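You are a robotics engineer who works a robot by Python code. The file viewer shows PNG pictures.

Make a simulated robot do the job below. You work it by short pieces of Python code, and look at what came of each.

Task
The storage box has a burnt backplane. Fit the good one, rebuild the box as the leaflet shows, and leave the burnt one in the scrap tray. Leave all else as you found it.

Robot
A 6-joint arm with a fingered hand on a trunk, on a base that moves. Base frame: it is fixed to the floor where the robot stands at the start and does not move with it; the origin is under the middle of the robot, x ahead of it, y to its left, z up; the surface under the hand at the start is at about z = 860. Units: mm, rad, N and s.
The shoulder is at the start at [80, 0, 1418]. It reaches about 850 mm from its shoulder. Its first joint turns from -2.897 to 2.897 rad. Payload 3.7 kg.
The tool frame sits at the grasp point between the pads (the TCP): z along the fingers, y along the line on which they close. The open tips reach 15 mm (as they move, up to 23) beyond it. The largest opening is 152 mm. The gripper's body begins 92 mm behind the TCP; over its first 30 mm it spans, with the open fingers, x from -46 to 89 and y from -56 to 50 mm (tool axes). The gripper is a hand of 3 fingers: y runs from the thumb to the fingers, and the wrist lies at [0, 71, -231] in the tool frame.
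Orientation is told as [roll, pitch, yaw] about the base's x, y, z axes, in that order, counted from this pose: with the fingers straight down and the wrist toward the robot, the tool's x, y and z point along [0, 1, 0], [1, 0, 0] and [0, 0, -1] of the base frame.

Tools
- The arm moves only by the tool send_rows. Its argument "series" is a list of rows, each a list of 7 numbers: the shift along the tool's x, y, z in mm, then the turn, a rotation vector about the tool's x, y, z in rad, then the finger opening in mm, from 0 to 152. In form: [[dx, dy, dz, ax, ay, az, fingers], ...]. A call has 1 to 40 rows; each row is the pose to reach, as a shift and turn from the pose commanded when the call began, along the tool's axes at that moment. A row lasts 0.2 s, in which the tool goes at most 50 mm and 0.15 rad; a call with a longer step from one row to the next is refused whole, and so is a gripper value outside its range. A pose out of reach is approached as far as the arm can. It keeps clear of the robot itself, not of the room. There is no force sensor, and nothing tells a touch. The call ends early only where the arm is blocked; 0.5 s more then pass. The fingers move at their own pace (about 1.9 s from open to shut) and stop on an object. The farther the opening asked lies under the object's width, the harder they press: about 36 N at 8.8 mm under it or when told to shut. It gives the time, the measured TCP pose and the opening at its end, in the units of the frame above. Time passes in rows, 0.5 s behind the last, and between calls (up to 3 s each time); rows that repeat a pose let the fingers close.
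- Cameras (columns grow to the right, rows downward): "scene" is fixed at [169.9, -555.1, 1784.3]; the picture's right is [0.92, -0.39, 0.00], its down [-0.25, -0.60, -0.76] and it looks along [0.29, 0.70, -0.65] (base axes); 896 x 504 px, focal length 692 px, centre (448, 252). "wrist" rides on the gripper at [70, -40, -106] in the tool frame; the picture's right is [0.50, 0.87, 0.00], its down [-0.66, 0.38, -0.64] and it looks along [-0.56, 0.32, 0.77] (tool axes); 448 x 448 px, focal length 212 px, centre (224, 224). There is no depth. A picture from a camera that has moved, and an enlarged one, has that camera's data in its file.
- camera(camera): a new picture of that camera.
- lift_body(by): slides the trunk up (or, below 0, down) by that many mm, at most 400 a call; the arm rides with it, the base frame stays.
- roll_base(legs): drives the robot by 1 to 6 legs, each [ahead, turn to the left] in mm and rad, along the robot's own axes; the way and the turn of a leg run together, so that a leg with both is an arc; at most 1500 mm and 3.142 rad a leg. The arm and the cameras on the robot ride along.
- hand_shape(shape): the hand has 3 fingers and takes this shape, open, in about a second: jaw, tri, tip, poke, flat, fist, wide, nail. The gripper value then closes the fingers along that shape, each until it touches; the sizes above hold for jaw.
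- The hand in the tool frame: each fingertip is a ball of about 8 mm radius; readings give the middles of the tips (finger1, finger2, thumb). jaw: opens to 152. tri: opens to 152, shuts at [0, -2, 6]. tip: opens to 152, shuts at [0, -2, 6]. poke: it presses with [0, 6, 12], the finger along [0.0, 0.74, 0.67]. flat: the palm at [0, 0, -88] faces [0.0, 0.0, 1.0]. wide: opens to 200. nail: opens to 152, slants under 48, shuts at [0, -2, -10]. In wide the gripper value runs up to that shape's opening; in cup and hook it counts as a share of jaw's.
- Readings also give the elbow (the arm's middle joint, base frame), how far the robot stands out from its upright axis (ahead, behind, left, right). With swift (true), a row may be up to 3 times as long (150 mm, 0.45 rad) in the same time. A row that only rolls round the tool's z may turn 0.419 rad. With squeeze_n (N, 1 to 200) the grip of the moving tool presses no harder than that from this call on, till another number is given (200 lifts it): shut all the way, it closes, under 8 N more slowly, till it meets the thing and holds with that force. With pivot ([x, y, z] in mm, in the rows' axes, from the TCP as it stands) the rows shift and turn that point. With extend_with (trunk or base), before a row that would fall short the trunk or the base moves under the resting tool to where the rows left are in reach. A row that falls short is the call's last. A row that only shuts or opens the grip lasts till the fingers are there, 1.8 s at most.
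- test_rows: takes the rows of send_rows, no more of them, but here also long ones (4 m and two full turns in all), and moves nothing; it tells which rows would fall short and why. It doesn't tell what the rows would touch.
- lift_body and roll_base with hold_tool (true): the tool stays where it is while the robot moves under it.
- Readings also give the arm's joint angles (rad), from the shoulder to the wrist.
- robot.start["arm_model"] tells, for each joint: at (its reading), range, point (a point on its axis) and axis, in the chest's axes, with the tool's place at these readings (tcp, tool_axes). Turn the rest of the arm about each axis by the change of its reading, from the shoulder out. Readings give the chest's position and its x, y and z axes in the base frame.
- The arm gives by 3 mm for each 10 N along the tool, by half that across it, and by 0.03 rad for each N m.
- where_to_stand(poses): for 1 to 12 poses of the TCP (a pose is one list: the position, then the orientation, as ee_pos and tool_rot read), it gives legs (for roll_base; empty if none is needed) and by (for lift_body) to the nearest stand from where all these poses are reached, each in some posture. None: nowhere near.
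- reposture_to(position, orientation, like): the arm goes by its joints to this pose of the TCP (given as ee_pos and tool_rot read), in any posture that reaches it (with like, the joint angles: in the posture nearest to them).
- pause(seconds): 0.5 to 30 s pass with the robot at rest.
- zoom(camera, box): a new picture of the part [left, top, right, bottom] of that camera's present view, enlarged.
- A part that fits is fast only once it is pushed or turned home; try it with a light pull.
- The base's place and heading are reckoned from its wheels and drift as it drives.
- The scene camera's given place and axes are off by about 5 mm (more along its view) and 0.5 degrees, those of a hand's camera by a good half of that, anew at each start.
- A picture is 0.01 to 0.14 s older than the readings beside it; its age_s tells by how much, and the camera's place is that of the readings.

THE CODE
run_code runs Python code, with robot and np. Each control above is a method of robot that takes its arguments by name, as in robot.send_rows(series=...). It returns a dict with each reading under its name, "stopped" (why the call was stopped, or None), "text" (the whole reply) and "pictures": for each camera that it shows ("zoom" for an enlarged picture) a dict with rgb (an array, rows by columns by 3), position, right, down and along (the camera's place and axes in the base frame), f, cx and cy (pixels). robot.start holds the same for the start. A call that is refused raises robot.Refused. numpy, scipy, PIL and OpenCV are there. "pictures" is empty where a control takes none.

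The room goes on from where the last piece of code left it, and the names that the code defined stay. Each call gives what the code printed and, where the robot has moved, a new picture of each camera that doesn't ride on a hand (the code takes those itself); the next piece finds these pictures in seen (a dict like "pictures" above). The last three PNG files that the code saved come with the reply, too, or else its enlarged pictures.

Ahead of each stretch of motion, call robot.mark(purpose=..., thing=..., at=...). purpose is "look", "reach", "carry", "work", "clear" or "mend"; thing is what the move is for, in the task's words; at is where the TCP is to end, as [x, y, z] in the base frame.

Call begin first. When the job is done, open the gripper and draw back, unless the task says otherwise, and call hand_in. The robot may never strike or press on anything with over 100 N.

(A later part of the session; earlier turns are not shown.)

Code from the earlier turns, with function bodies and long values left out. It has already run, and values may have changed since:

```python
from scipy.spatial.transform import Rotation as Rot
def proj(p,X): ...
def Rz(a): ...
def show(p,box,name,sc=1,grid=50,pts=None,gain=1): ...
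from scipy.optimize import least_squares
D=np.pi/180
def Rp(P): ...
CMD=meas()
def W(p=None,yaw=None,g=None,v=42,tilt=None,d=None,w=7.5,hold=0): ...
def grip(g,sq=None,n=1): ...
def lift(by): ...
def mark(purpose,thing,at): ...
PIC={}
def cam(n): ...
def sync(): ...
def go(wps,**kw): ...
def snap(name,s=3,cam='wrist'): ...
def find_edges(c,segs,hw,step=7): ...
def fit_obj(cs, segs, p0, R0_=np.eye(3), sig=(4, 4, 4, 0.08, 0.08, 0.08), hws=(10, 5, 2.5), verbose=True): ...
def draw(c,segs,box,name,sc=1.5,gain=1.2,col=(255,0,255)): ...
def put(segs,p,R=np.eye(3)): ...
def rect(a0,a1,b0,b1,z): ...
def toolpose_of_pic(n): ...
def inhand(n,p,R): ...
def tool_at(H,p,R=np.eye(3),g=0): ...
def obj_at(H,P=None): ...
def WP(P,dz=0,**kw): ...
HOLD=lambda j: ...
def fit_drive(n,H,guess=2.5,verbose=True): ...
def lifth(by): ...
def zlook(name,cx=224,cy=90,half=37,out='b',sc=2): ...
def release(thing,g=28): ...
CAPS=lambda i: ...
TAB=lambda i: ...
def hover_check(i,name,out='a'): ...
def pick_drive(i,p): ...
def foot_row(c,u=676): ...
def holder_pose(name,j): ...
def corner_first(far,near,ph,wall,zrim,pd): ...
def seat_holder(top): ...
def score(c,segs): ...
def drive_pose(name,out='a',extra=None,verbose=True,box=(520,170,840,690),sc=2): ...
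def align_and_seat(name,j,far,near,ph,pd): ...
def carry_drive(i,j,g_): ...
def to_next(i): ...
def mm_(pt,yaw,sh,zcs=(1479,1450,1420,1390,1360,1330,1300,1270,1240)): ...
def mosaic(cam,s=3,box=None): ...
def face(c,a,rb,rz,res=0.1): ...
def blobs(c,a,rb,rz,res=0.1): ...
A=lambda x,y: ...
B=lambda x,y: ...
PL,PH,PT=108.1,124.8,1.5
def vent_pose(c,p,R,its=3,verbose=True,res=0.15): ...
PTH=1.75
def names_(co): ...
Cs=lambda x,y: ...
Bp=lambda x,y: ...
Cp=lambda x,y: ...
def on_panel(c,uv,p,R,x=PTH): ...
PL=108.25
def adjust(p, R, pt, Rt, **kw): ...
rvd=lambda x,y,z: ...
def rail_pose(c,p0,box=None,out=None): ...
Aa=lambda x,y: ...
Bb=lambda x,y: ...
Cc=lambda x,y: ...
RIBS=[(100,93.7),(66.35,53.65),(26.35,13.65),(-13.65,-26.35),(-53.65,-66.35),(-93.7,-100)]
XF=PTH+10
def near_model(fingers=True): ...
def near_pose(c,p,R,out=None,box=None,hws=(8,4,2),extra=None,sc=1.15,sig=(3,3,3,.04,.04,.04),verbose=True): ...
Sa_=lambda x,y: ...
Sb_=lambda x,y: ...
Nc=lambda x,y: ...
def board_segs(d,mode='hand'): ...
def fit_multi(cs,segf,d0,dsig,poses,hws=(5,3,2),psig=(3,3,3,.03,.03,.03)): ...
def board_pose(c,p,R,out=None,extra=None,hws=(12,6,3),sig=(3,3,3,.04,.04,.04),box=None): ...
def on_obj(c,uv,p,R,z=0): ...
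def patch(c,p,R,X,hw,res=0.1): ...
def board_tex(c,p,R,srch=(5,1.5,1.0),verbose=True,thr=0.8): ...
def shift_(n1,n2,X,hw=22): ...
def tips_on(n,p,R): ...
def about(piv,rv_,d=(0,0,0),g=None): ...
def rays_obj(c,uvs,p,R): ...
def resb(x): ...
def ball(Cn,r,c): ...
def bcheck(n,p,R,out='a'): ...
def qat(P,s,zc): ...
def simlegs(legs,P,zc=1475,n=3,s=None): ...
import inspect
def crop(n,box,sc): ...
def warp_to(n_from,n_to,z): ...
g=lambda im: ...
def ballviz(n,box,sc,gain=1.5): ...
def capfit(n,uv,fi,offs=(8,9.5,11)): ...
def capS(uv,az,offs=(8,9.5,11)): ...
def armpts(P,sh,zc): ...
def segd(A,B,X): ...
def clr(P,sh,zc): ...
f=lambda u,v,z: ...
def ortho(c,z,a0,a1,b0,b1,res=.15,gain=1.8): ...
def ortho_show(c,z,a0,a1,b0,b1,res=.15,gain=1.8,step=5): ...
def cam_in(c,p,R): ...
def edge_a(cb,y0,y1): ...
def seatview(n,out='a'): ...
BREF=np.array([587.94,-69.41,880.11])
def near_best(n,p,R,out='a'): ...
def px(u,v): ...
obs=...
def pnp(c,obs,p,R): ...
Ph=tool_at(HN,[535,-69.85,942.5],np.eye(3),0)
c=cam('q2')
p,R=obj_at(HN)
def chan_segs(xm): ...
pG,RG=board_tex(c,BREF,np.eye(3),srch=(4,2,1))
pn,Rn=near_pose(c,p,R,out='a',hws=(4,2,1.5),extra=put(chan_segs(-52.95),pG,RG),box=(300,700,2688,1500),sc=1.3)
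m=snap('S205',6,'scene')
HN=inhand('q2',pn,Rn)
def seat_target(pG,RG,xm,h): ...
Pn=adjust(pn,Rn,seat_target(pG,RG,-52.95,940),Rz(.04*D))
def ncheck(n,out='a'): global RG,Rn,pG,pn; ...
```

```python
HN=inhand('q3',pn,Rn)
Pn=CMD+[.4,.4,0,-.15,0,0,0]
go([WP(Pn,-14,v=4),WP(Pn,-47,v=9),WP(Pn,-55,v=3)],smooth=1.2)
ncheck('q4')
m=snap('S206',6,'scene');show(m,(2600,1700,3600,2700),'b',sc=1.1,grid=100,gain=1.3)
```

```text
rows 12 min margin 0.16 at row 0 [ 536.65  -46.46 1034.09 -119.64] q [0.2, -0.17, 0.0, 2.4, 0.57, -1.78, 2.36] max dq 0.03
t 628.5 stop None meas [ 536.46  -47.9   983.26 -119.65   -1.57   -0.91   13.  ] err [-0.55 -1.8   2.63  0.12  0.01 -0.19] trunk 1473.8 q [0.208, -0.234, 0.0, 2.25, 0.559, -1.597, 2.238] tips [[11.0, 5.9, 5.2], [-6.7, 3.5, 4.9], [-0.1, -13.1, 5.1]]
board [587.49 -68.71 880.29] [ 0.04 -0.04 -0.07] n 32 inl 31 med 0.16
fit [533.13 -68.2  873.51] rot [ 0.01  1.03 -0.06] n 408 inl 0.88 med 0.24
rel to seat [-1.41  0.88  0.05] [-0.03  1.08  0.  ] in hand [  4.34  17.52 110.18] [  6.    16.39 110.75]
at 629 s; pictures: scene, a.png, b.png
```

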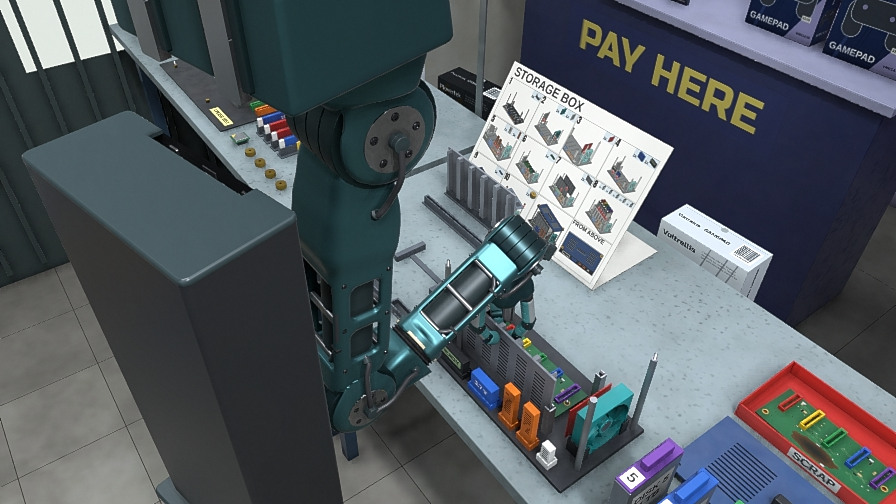

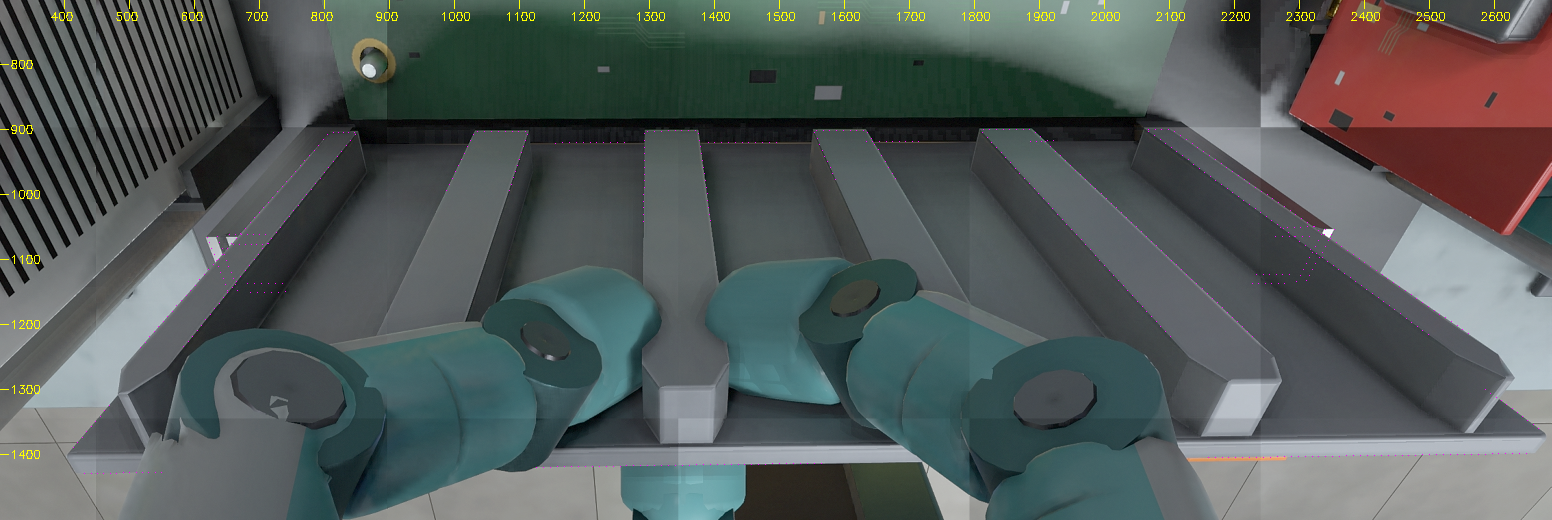

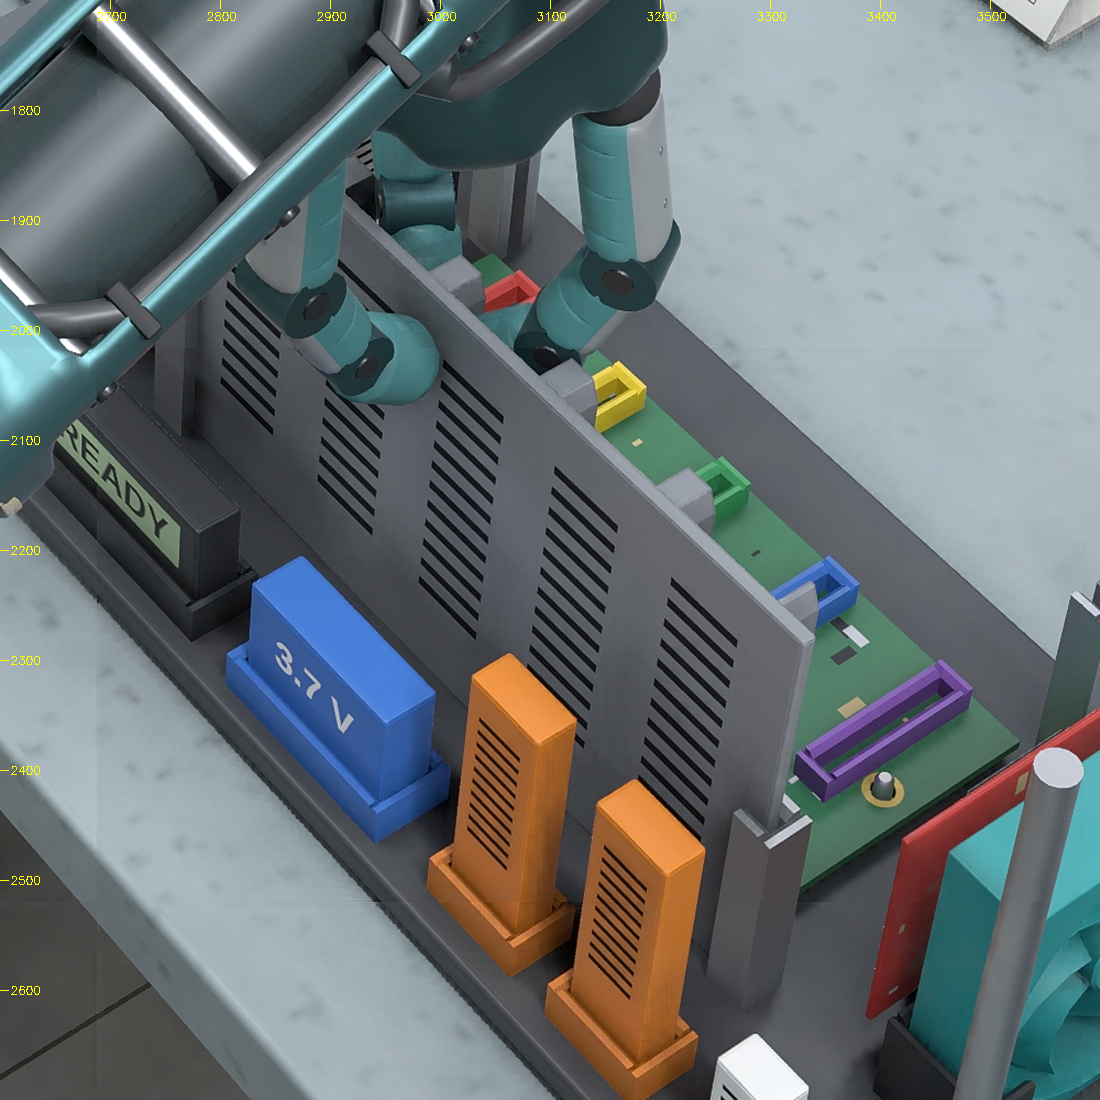

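```python
mark('clear','near side panel',[540,-47,1030])
go([WP(CMD,2,v=3)],smooth=.3)
grip(32)
mark('reach','far side panel',[790,311,975])
go([W([539,-46,992],v=8),W([541,-46,1025],v=22),W([620,10,1100],yaw=-120,tilt=(0,0),v=40),W([790,312.5,1138],g=32,v=42)],smooth=2)
lift(-123)
snap('r0',6);c=cam('r0')
show(PIC['r0'],(0,0,2688,2000),'a',sc=.55,grid=200,gain=1.3)
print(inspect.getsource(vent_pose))
```

```text
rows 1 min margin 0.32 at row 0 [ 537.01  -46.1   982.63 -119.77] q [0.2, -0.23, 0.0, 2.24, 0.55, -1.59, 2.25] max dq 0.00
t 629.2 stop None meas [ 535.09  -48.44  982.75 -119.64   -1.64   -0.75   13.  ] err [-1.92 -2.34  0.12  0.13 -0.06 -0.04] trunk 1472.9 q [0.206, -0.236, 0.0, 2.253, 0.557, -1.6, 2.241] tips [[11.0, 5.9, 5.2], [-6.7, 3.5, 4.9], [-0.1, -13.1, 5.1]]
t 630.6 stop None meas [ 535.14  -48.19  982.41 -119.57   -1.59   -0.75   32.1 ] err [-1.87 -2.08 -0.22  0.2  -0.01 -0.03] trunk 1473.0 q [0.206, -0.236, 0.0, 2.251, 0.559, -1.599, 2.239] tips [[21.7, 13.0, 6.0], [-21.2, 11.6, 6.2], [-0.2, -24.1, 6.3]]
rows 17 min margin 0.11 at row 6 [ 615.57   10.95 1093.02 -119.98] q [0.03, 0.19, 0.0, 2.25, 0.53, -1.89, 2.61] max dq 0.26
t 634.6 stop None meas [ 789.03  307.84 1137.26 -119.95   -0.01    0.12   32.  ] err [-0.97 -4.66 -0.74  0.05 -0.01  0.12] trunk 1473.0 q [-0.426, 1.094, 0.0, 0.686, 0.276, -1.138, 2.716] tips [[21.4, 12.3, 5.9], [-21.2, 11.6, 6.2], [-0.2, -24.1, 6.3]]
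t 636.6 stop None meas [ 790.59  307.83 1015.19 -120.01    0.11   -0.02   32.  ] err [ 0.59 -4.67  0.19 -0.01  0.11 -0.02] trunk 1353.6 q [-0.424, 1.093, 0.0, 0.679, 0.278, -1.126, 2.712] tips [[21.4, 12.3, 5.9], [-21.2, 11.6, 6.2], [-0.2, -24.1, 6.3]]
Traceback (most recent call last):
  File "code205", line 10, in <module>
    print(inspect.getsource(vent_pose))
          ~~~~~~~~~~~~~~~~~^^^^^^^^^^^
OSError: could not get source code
at 637 s; pictures: scene, a.png
```

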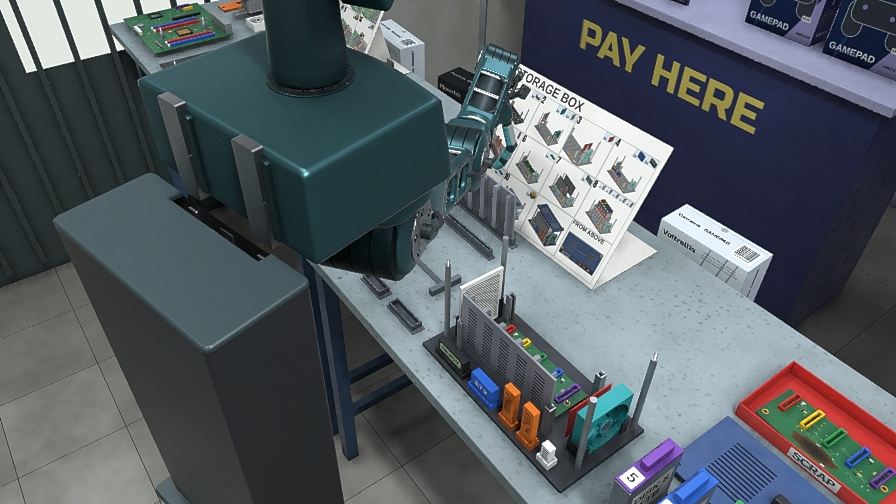

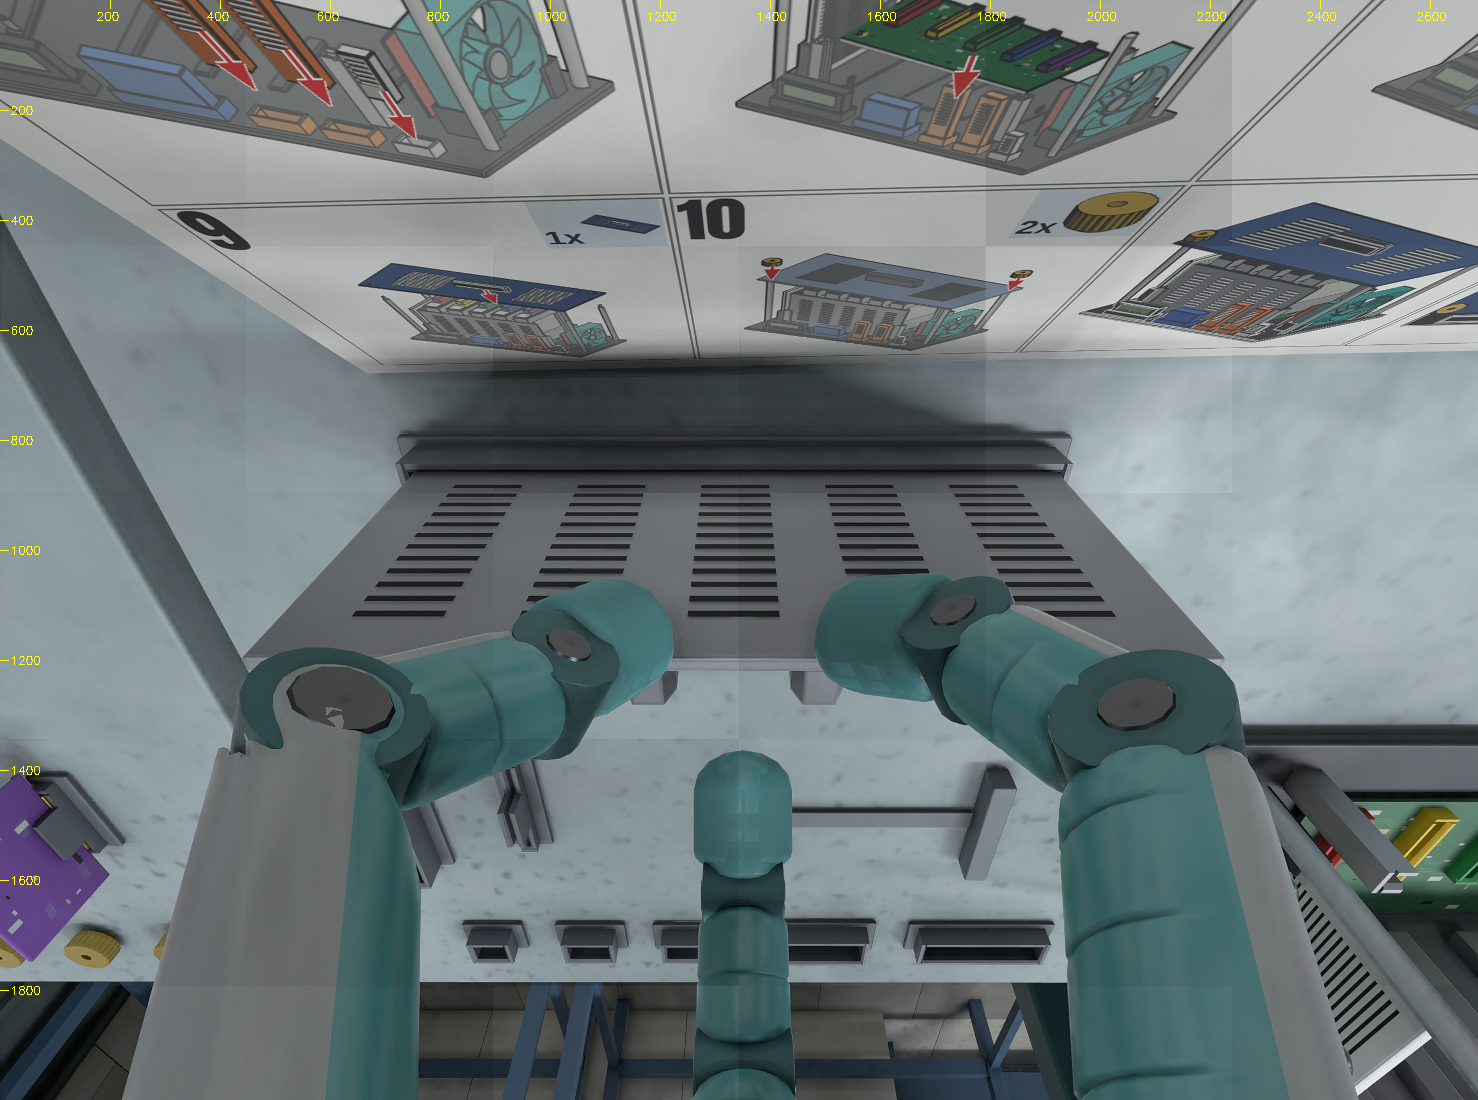

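```python
print(CMD);sync();print(CMD)
c=cam('r0')
pf,Rf=vent_pose(c,np.array([788.8,310.5,865]),rvd(0,-1.3,0))
def far_segs():
    return np.array([[(PTH,PL,0),(PTH,PL,PH)],[(PTH,-PL,0),(PTH,-PL,PH)],[(PTH,PL,0),(PTH,-PL,0)],[(PTH,PL,PH),(PTH,-PL,PH)],[(-PTH,PL,PH),(-PTH,-PL,PH)]],float)
draw(c,put(far_segs(),pf,Rf),(300,700,2400,1400),'a',sc=.75)
print(toolpose_of_pic('r0')[0], pf+Rf@[0,0,105])
```

```text
[ 790.   312.5 1015.  -120.     0.     0.    32. ]
[ 790.34  308.41 1014.73 -119.99    0.01   -0.01   32.  ]
panel [787.88 309.88 865.42] [ 0.1  -1.34  0.01] n 53 rms 0.52
[ 790.77  307.95 1015.39] [785.42 309.71 970.39]
at 637 s; pictures: scene, a.png
```

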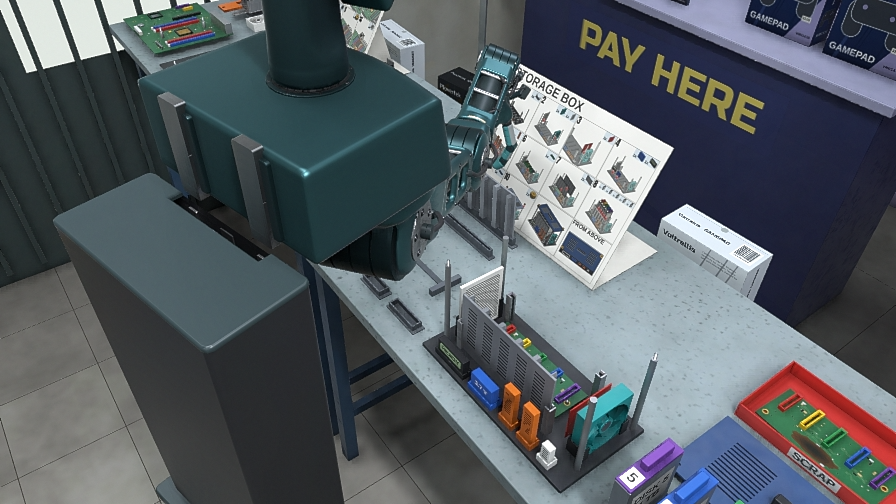

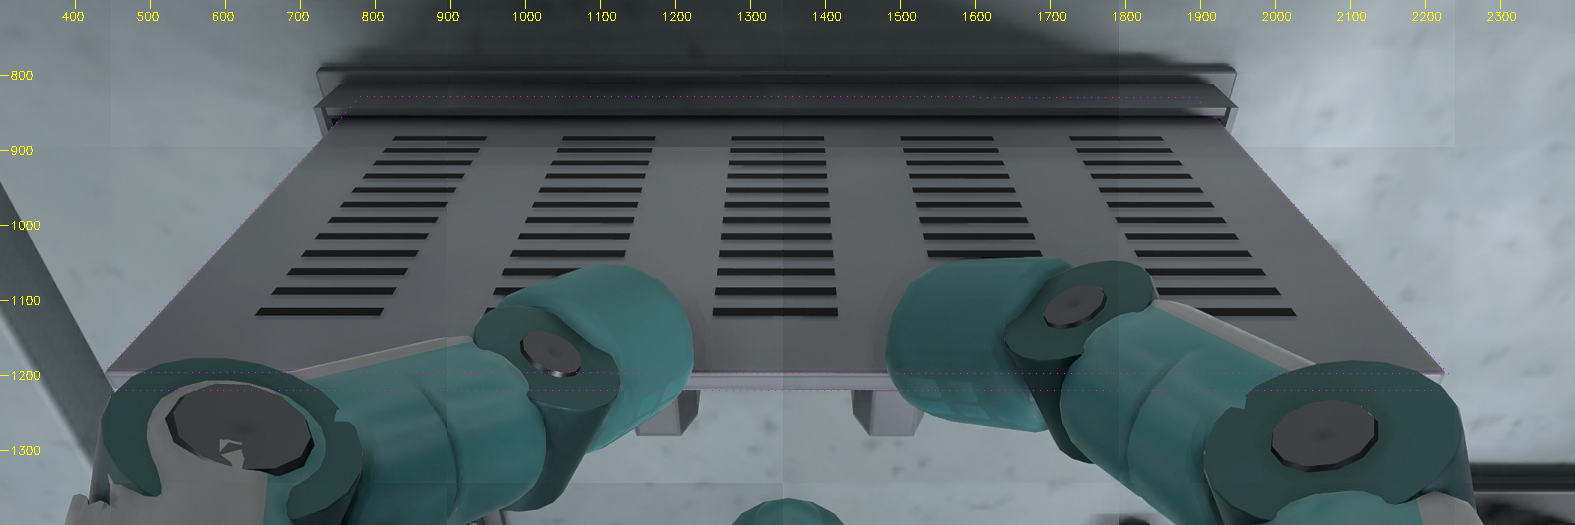

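```python
go([W([788,310.2,1000],v=10),W([788,310.2,975],v=9)],smooth=1.2)
grip(0,20)
mark('carry','far side panel',[644,-70,984])
go([W(hold=1),WP(CMD,6,v=3)],smooth=.6)
snap('r1',6);c=cam('r1')
pf,Rf=vent_pose(c,pf+[0,0,6],Rf);draw(c,put(far_segs(),pf,Rf),(100,700,2600,1600),'a',sc=.62)
print(toolpose_of_pic('r1')[0]-pf,tips_on('r1',pf,Rf).round(1).tolist())
```

```text
rows 6 min margin 0.07 at row 5 [ 788.    310.2   975.   -119.99] q [-0.43, 1.09, 0.0, 0.53, 0.3, -0.98, 2.67] max dq 0.04
t 638.0 stop None meas [ 789.    309.98  975.77 -120.      0.05    0.1    32.  ] err [ 1.   -0.22  0.77 -0.01  0.04  0.11] trunk 1353.5 q [-0.429, 1.091, 0.0, 0.534, 0.298, -0.986, 2.67] tips [[21.4, 12.3, 5.9], [-21.2, 11.6, 6.2], [-0.2, -24.1, 6.3]]
t 640.3 stop None meas [ 789.22  309.63  975.38 -120.07    0.09    0.11    2.9 ] err [ 1.22 -0.57  0.38 -0.07  0.08  0.13] trunk 1354.2 q [-0.429, 1.084, 0.0, 0.548, 0.297, -0.991, 2.674] tips [[5.7, 3.3, 3.1], [-11.2, 6.2, 6.8], [-0.3, -6.3, 4.6]]
rows 4 min margin 0.08 at row 0 [ 788.    310.2   975.   -119.99] q [-0.43, 1.08, 0.0, 0.56, 0.29, -0.99, 2.68] max dq 0.01
t 641.6 stop None meas [ 787.3   310.42  982.88 -120.04    0.09   -0.05    2.7 ] err [-0.7   0.22  1.88 -0.05  0.08 -0.04] trunk 1354.0 q [-0.431, 1.086, 0.0, 0.569, 0.29, -1.012, 2.683] tips [[5.7, 3.3, 4.4], [-11.2, 6.2, 6.8], [-0.3, -6.3, 4.6]]
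panel [788.25 310.75 874.  ] [ 0.52 -2.72  0.  ] n 45 rms 1.05
[ -0.84  -0.48 109.2 ] [[7.4, -5.2, 104.6], [-8.8, 0.7, 102.9], [7.0, 6.1, 104.3]]
at 642 s; pictures: scene, a.png
```

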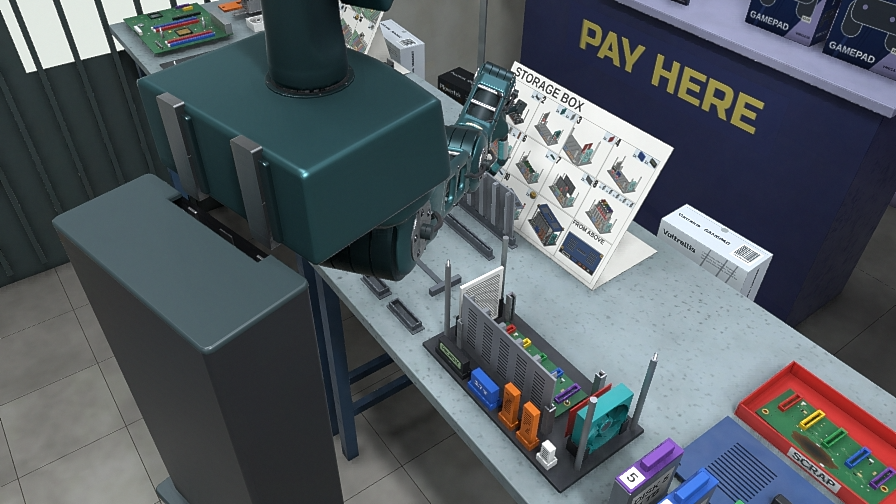

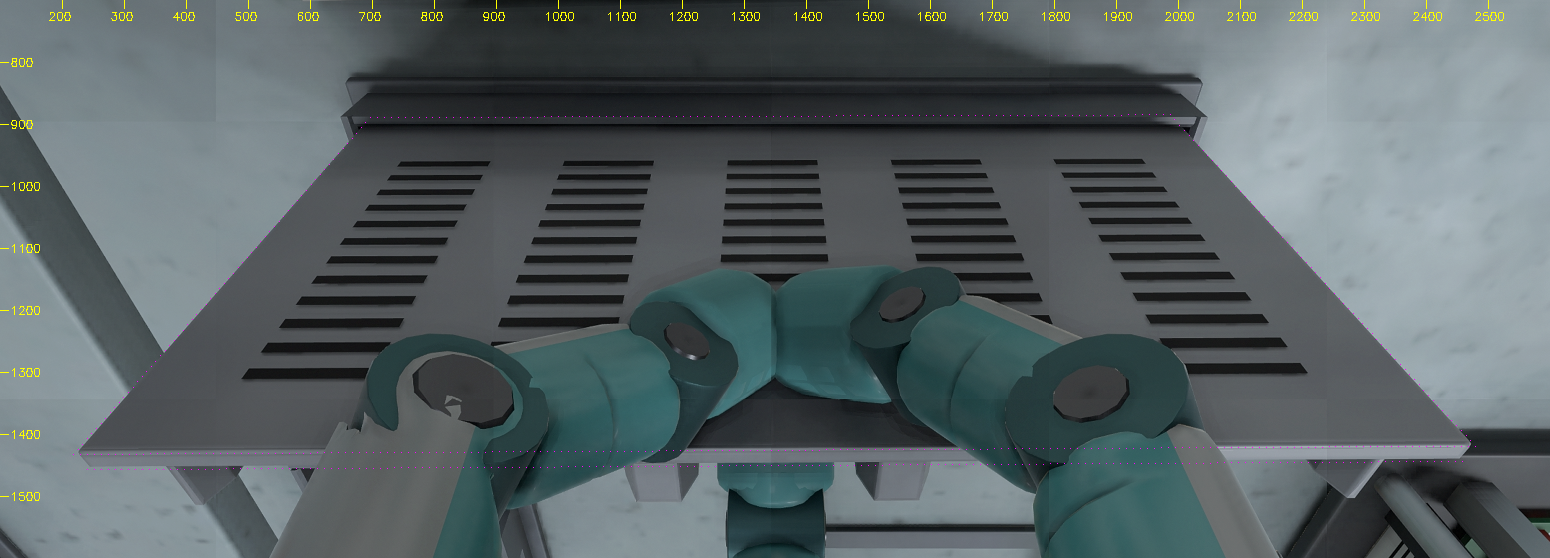

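```python
HF=inhand('r1',pf,Rf)
lift(121)
snap('r2',6);c=cam('r2');show(PIC['r2'],(0,500,2688,1800),'b',sc=.6,grid=200,gain=1.3)
p,R=obj_at(HF)
try:
    pf,Rf=vent_pose(c,p,R);draw(c,put(far_segs(),pf,Rf),(100,700,2600,1600),'a',sc=.62)
    print(toolpose_of_pic('r2')[0]-pf,tips_on('r2',pf,Rf).round(1).tolist())
except Exception as e: print(e)
```

```text
t 643.6 stop None meas [ 787.81  311.71 1102.82 -120.05    0.08    0.05    2.7 ] err [-0.19  1.51  0.82 -0.06  0.06  0.07] trunk 1474.4 q [-0.431, 1.086, 0.0, 0.571, 0.29, -1.014, 2.684] tips [[5.7, 3.3, 4.4], [-11.2, 6.2, 6.8], [-0.3, -6.3, 4.6]]
panel [788.76 312.39 993.55] [ 0.64 -2.72 -0.37] n 47 rms 1.01
[ -0.84  -0.6  109.17] [[7.4, -5.1, 104.6], [-8.8, 0.7, 102.9], [7.0, 6.2, 104.3]]
at 644 s; pictures: scene, b.png, a.png
```

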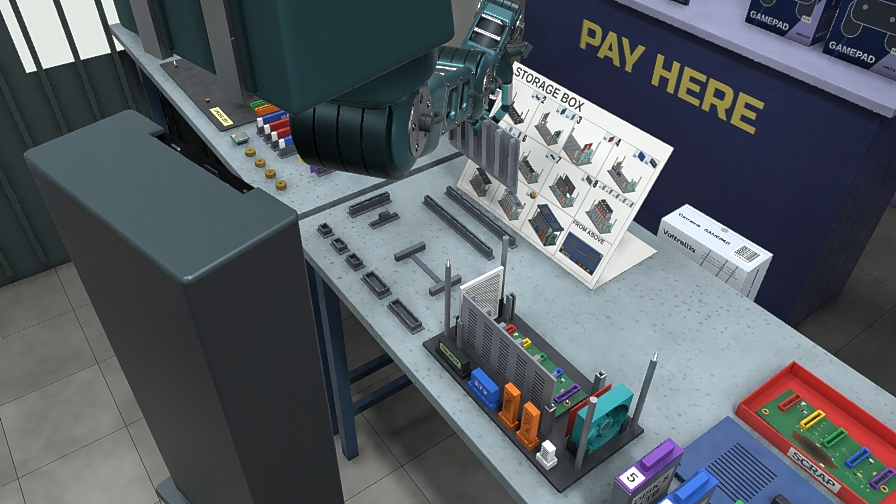

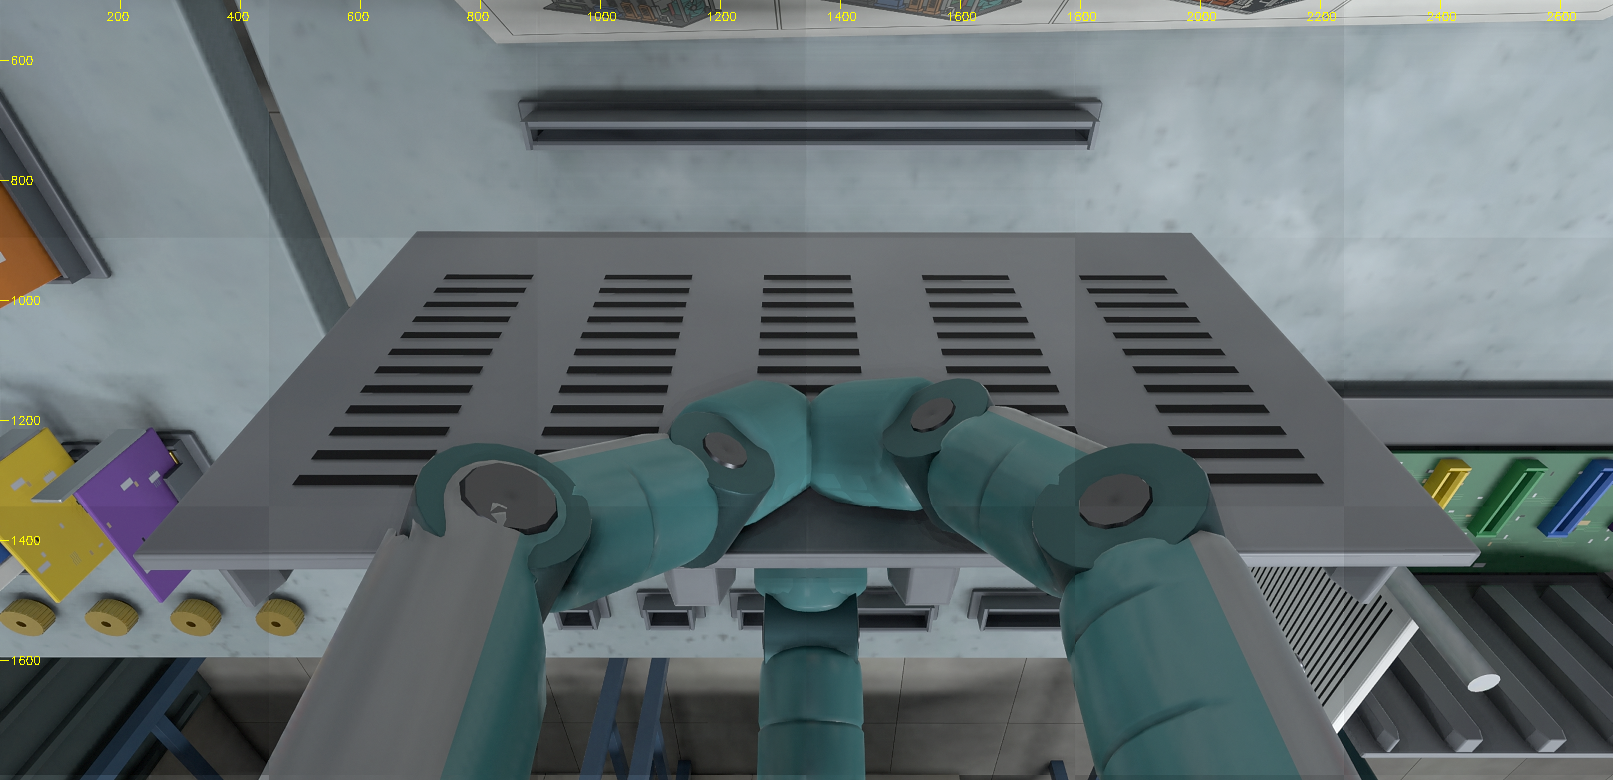

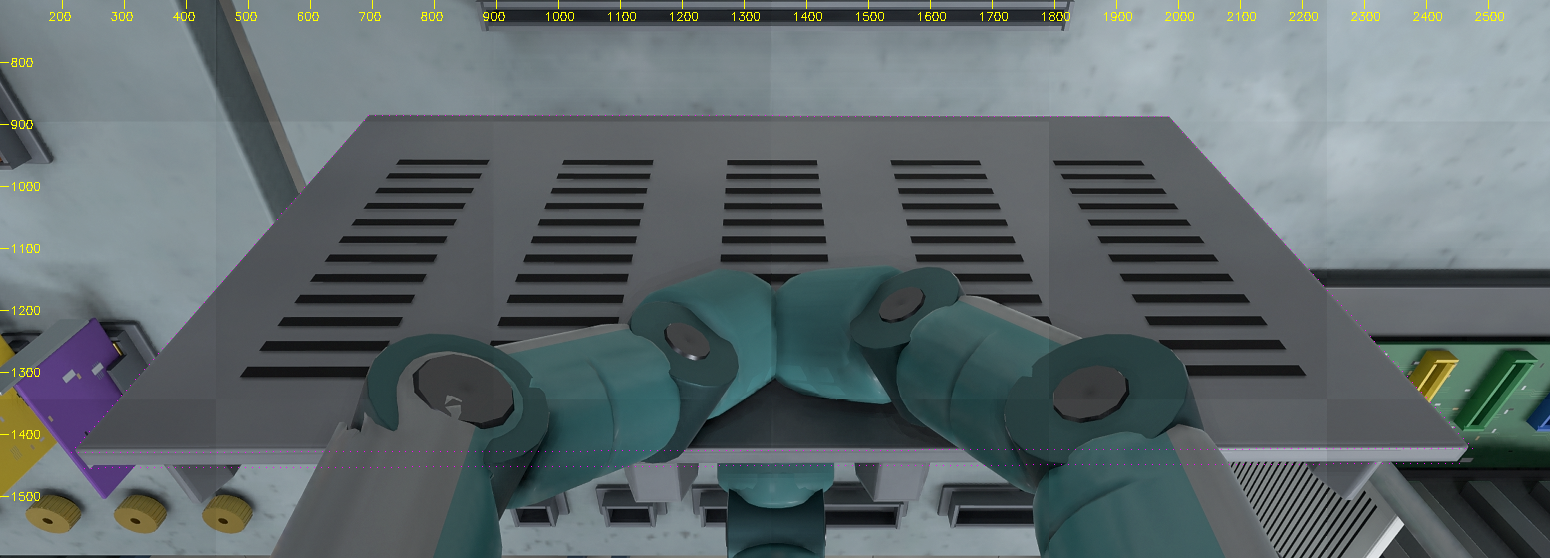

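```python
def far_fit(n,p,R):
    c=cam(n);p,R=vent_pose(c,p,R)
    sg=np.array([[(PTH,s*PL,3),(PTH,s*PL,PH-3)] for s in (1,-1)]+[[(PTH,PL-2,0),(PTH,-PL+2,0)],[(-PTH,PL-3,PH-.3),(-PTH,PL-12,PH-.3)],[(-PTH,-PL+3,PH-.3),(-PTH,-PL+12,PH-.3)],[(-PTH,12,PH-.3),(-PTH,-12,PH-.3)]],float)
    return p,R,sg
p,R,sg=far_fit('r2',pf,Rf);p_,R_=fit_obj(cam('r2'),sg,p,R,sig=(1,1,1,.01,.01,.01),hws=(5,3,2))
HF=inhand('r2',p_,R_)
Ph=tool_at(HF,[641.2,-69.85,942.5],np.eye(3),0);print(Ph)
mark('carry','far side panel',Ph[:3]-[0,0,69])
go([W([770,220,1096],v=24),W([725,-40,1068],v=34),W([700,Ph[1],1062],yaw=Ph[3],tilt=Ph[4:6],v=22),WP(Ph,7,v=20),WP(Ph,0,v=5)],smooth=2)
snap('r3',6);c=cam('r3');p,R=obj_at(HF)
pf,Rf,sg=far_fit('r3',p,R);pf,Rf=fit_obj(c,sg,pf,Rf,sig=(1,1,1,.01,.01,.01),hws=(5,3,2))
draw(c,np.vstack([put(far_segs(),pf,Rf),put(chan_segs(53.25),BREF)]),(200,400,2500,1500),'a',sc=.7)
m=snap('S207',6,'scene');show(m,(2900,1500,3900,2500),'b',sc=1.1,grid=100,gain=1.3)
```

```text
panel [788.76 312.39 993.54] [ 0.66 -2.72 -0.38] n 46 rms 0.88
fit [788.69 312.37 993.17] rot [ 0.59 -2.73 -0.35] n 125 inl 0.94 med 0.24
[ 645.65  -69.28 1051.97 -119.69   -0.54    2.76    0.  ]
rows 20 min margin 0.12 at row 17 [ 647.44  -69.28 1056.49 -119.69] q [0.3, 0.22, 0.0, 2.05, 0.64, -1.89, 2.36] max dq 0.16
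t 648.6 stop None meas [ 644.12  -68.63 1052.26 -119.94   -0.52    2.71    2.7 ] err [-1.53  0.65  0.3  -0.25  0.01 -0.05] trunk 1474.5 q [0.291, 0.201, 0.0, 2.053, 0.637, -1.878, 2.36] tips [[5.7, 3.3, 4.4], [-11.2, 6.2, 6.8], [-0.6, -6.2, 4.1]]
panel [640.37 -68.99 940.32] [ 0.08 -0.39 -0.31] n 47 rms 0.93
fit [640.39 -68.97 939.96] rot [ 0.08 -0.41 -0.3 ] n 125 inl 0.98 med 0.25
at 649 s; pictures: scene, a.png, b.png
```

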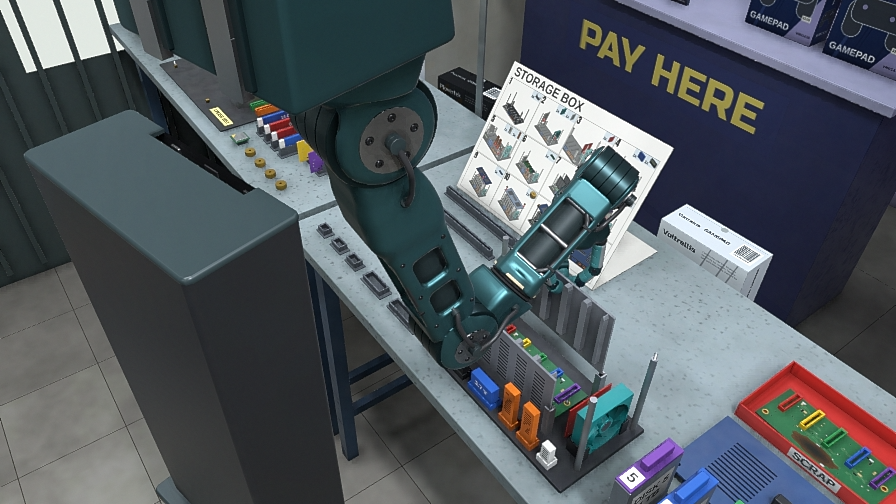

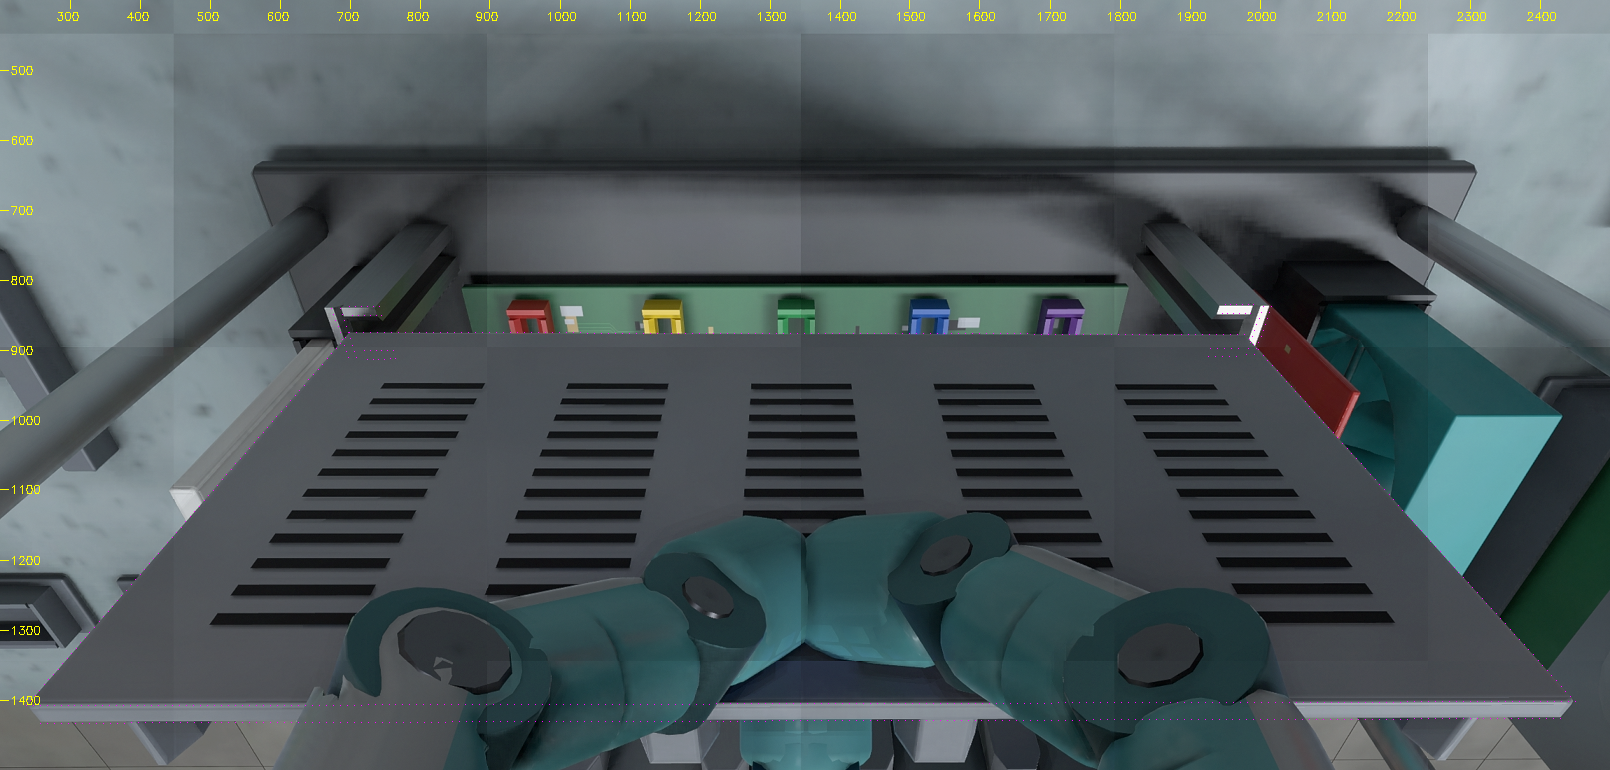

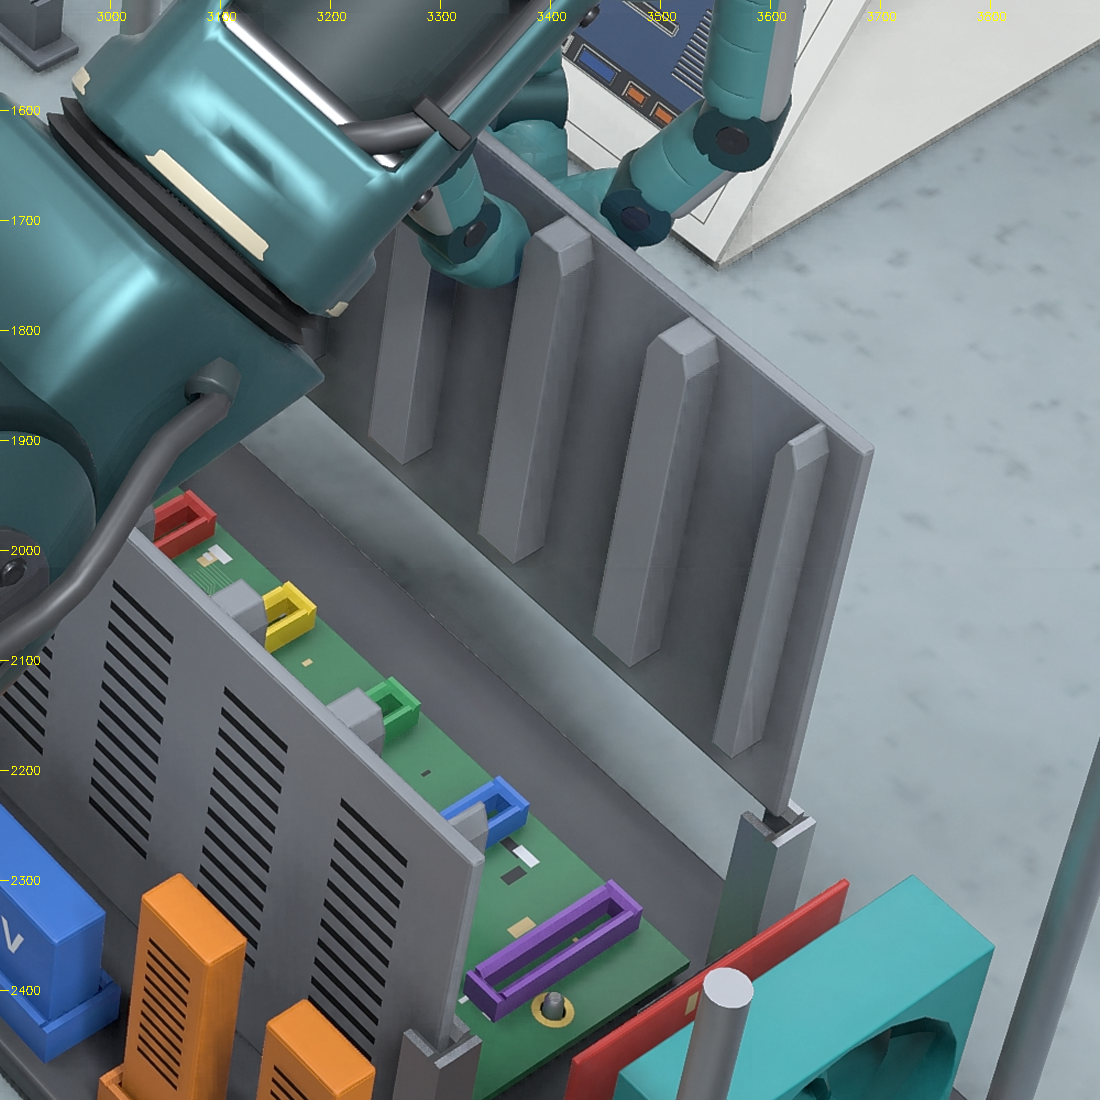

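```python
def chan_fit(c,xm=53.25):
    sg=chan_segs(xm);keep=[i for i in range(12) if i%6 in(0,1)];sg=list(sg[keep])
    for s in (1,-1): sg+=[[(xm+1,-.44+s*113.1,56.9),(xm+6,-.44+s*113.1,56.9)],[(xm+4.7,-.44+s*101.1,56.9),(xm+6.2,-.44+s*101.1,56.9)],[(xm+6.5,-.44+s*101.1,0),(xm+6.5,-.44+s*101.1,50)]]
    return fit_obj(c,np.array(sg,float),BREF,sig=(2,2,.8,.002,.002,.004),hws=(6,3,2))
pc,Rc=chan_fit(c)
print('rel',Rc.T@(pf-pc)-[53.25,-.44,56.9],Rot.from_matrix(Rc.T@Rf).as_rotvec()/D)
HF=inhand('r3',pf,Rf)
Pn=adjust(pf,Rf,pc+Rc@[53.25,-.44,59],Rc);print(Pn-CMD)
assert np.abs((Pn-CMD)[:2]).max()<3
go([WP(Pn,0,v=1.5),WP(Pn,-14,v=3)],smooth=.8)
def fcheck(n,out='a'):
    global pf,Rf,pc,Rc
    snap(n,6);c=cam(n);p,R=obj_at(HF);pf,Rf,sg=far_fit(n,p,R);pf,Rf=fit_obj(c,sg,pf,Rf,sig=(1,1,1,.01,.01,.01),hws=(5,3,2))
    pc,Rc=chan_fit(c)
    draw(c,np.vstack([put(far_segs(),pf,Rf),put(chan_segs(53.25),pc,Rc)]),(200,400,2500,1500),out,sc=.7)
    print('rel to seat',Rc.T@(pf-pc)-[53.25,-.44,-6.8],Rot.from_matrix(Rc.T@Rf).as_rotvec()/D,'in hand',inhand(n,pf,Rf)[0],HF[0])
fcheck('r4')
```

```text
fit [588.07 -68.22 880.97] rot [-0.   -0.02  0.01] n 65 inl 1.00 med 0.01
rel [-0.91 -0.32  2.08] [ 0.08 -0.39 -0.3 ]
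[ 1.67  0.52 -0.01  0.3  -0.1   0.39  0.  ]
rows 7 min margin 0.13 at row 0 [ 646.46  -69.03 1051.96 -119.54] q [0.29, 0.21, 0.0, 2.04, 0.64, -1.88, 2.35] max dq 0.01
t 650.4 stop None meas [ 646.96  -65.99 1038.67 -119.44   -0.95    2.99    2.7 ] err [-0.36  2.77  0.71 -0.05 -0.31 -0.16] trunk 1474.5 q [0.279, 0.194, 0.0, 2.007, 0.62, -1.84, 2.328] tips [[5.6, 3.5, 3.7], [-11.2, 6.2, 6.8], [-0.6, -6.2, 4.1]]
panel [641.21 -68.27 926.53] [-0.83  0.73  0.06] n 47 rms 0.86
fit [641.18 -68.31 926.07] rot [-0.83  0.68  0.05] n 121 inl 0.95 med 0.24
fit [588.03 -68.59 880.57] rot [-0.01 -0.01  0.03] n 72 inl 1.00 med 0.17
rel to seat [-0.09  0.7  52.28] [-0.83  0.69  0.03] in hand [  0.17   0.16 112.46] [  1.    -1.31 112.38]
at 650 s; pictures: scene, a.png
```

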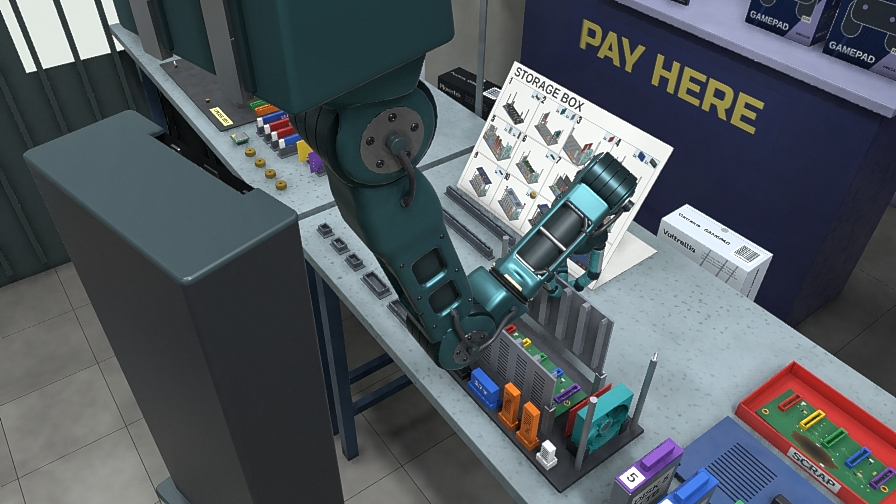

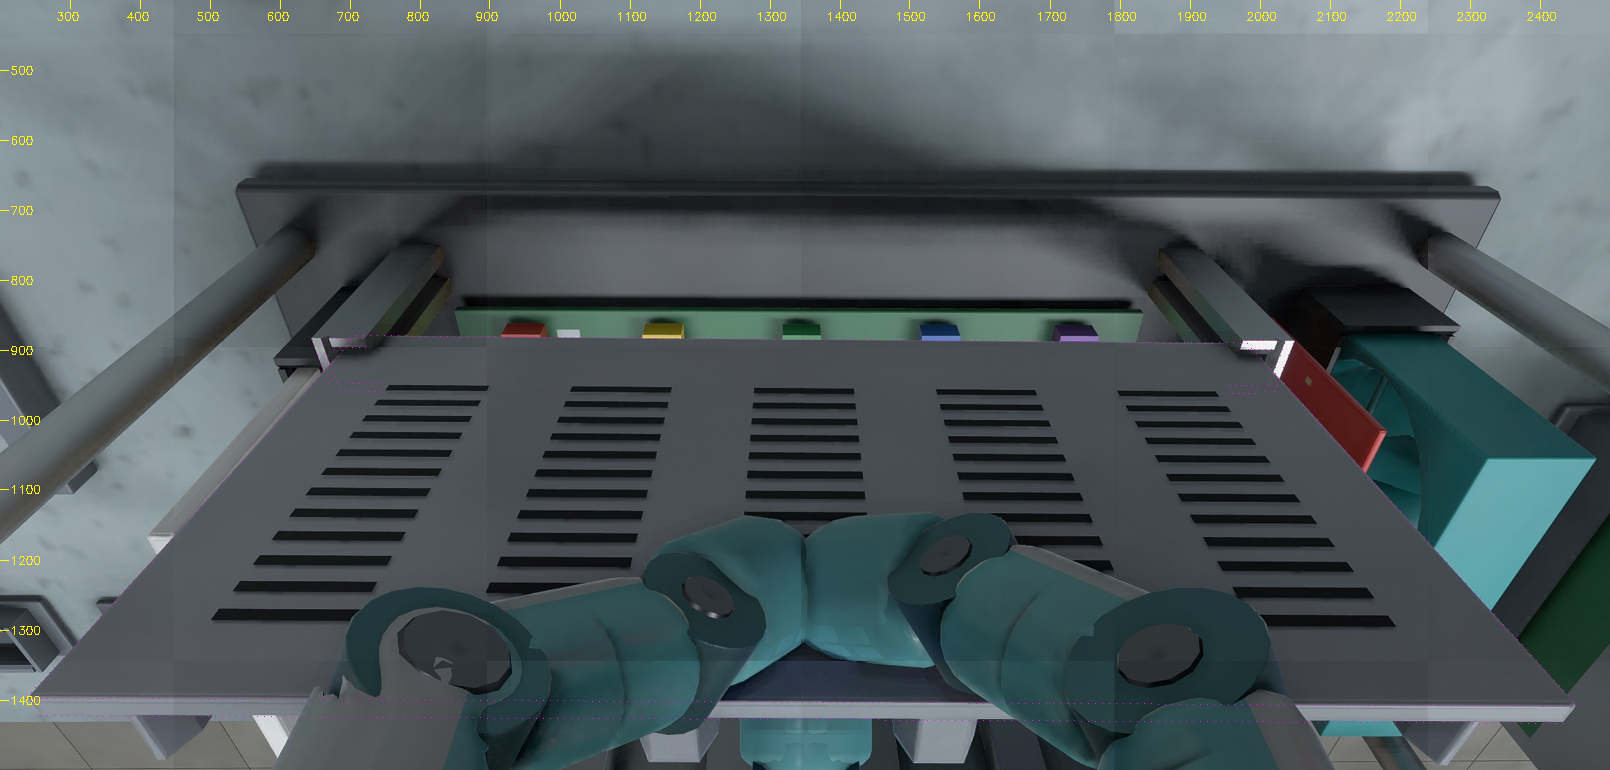

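```python
HF=inhand('r4',pf,Rf)
c0=CMD.copy();sync();print(CMD-c0)
Pn=CMD+[-1.1,-2.0,0,0,.3,-.3,0]
go([WP(Pn,-5,v=2),WP(Pn,-16,v=4),WP(Pn,-46,v=8),WP(Pn,-54.5,v=3)],smooth=1.2)
fcheck('r5')
m=snap('S208',6,'scene');show(m,(2900,1600,3900,2600),'b',sc=1.1,grid=100,gain=1.3)
```

```text
[-0.2   1.42  0.05  0.   -0.01 -0.01  0.  ]
rows 14 min margin 0.17 at row 0 [ 646.96  -67.63 1037.27 -119.39] q [0.29, 0.19, 0.0, 2.0, 0.63, -1.84, 2.32] max dq 0.02
t 653.4 stop None meas [ 646.18  -70.3   983.96 -119.5    -0.5     2.75    2.6 ] err [ 0.16 -0.96  0.46 -0.11 -0.15 -0.09] trunk 1472.8 q [0.295, 0.127, 0.0, 1.874, 0.611, -1.679, 2.203] tips [[5.6, 3.5, 3.7], [-11.2, 6.2, 6.8], [-0.6, -6.2, 4.1]]
panel [641.06 -70.54 872.39] [ 0.03  0.38 -0.01] n 47 rms 1.01
fit [640.92 -70.55 871.92] rot [-0.06  0.39  0.07] n 112 inl 0.89 med 0.24
fit [588.   -69.16 878.79] rot [0.02 0.06 0.01] n 92 inl 1.00 med 0.07
rel to seat [-0.32 -0.96 -0.02] [-0.08  0.33  0.06] in hand [ -0.16  -0.42 112.32] [  0.17   0.16 112.46]
at 653 s; pictures: scene, a.png, b.png
```

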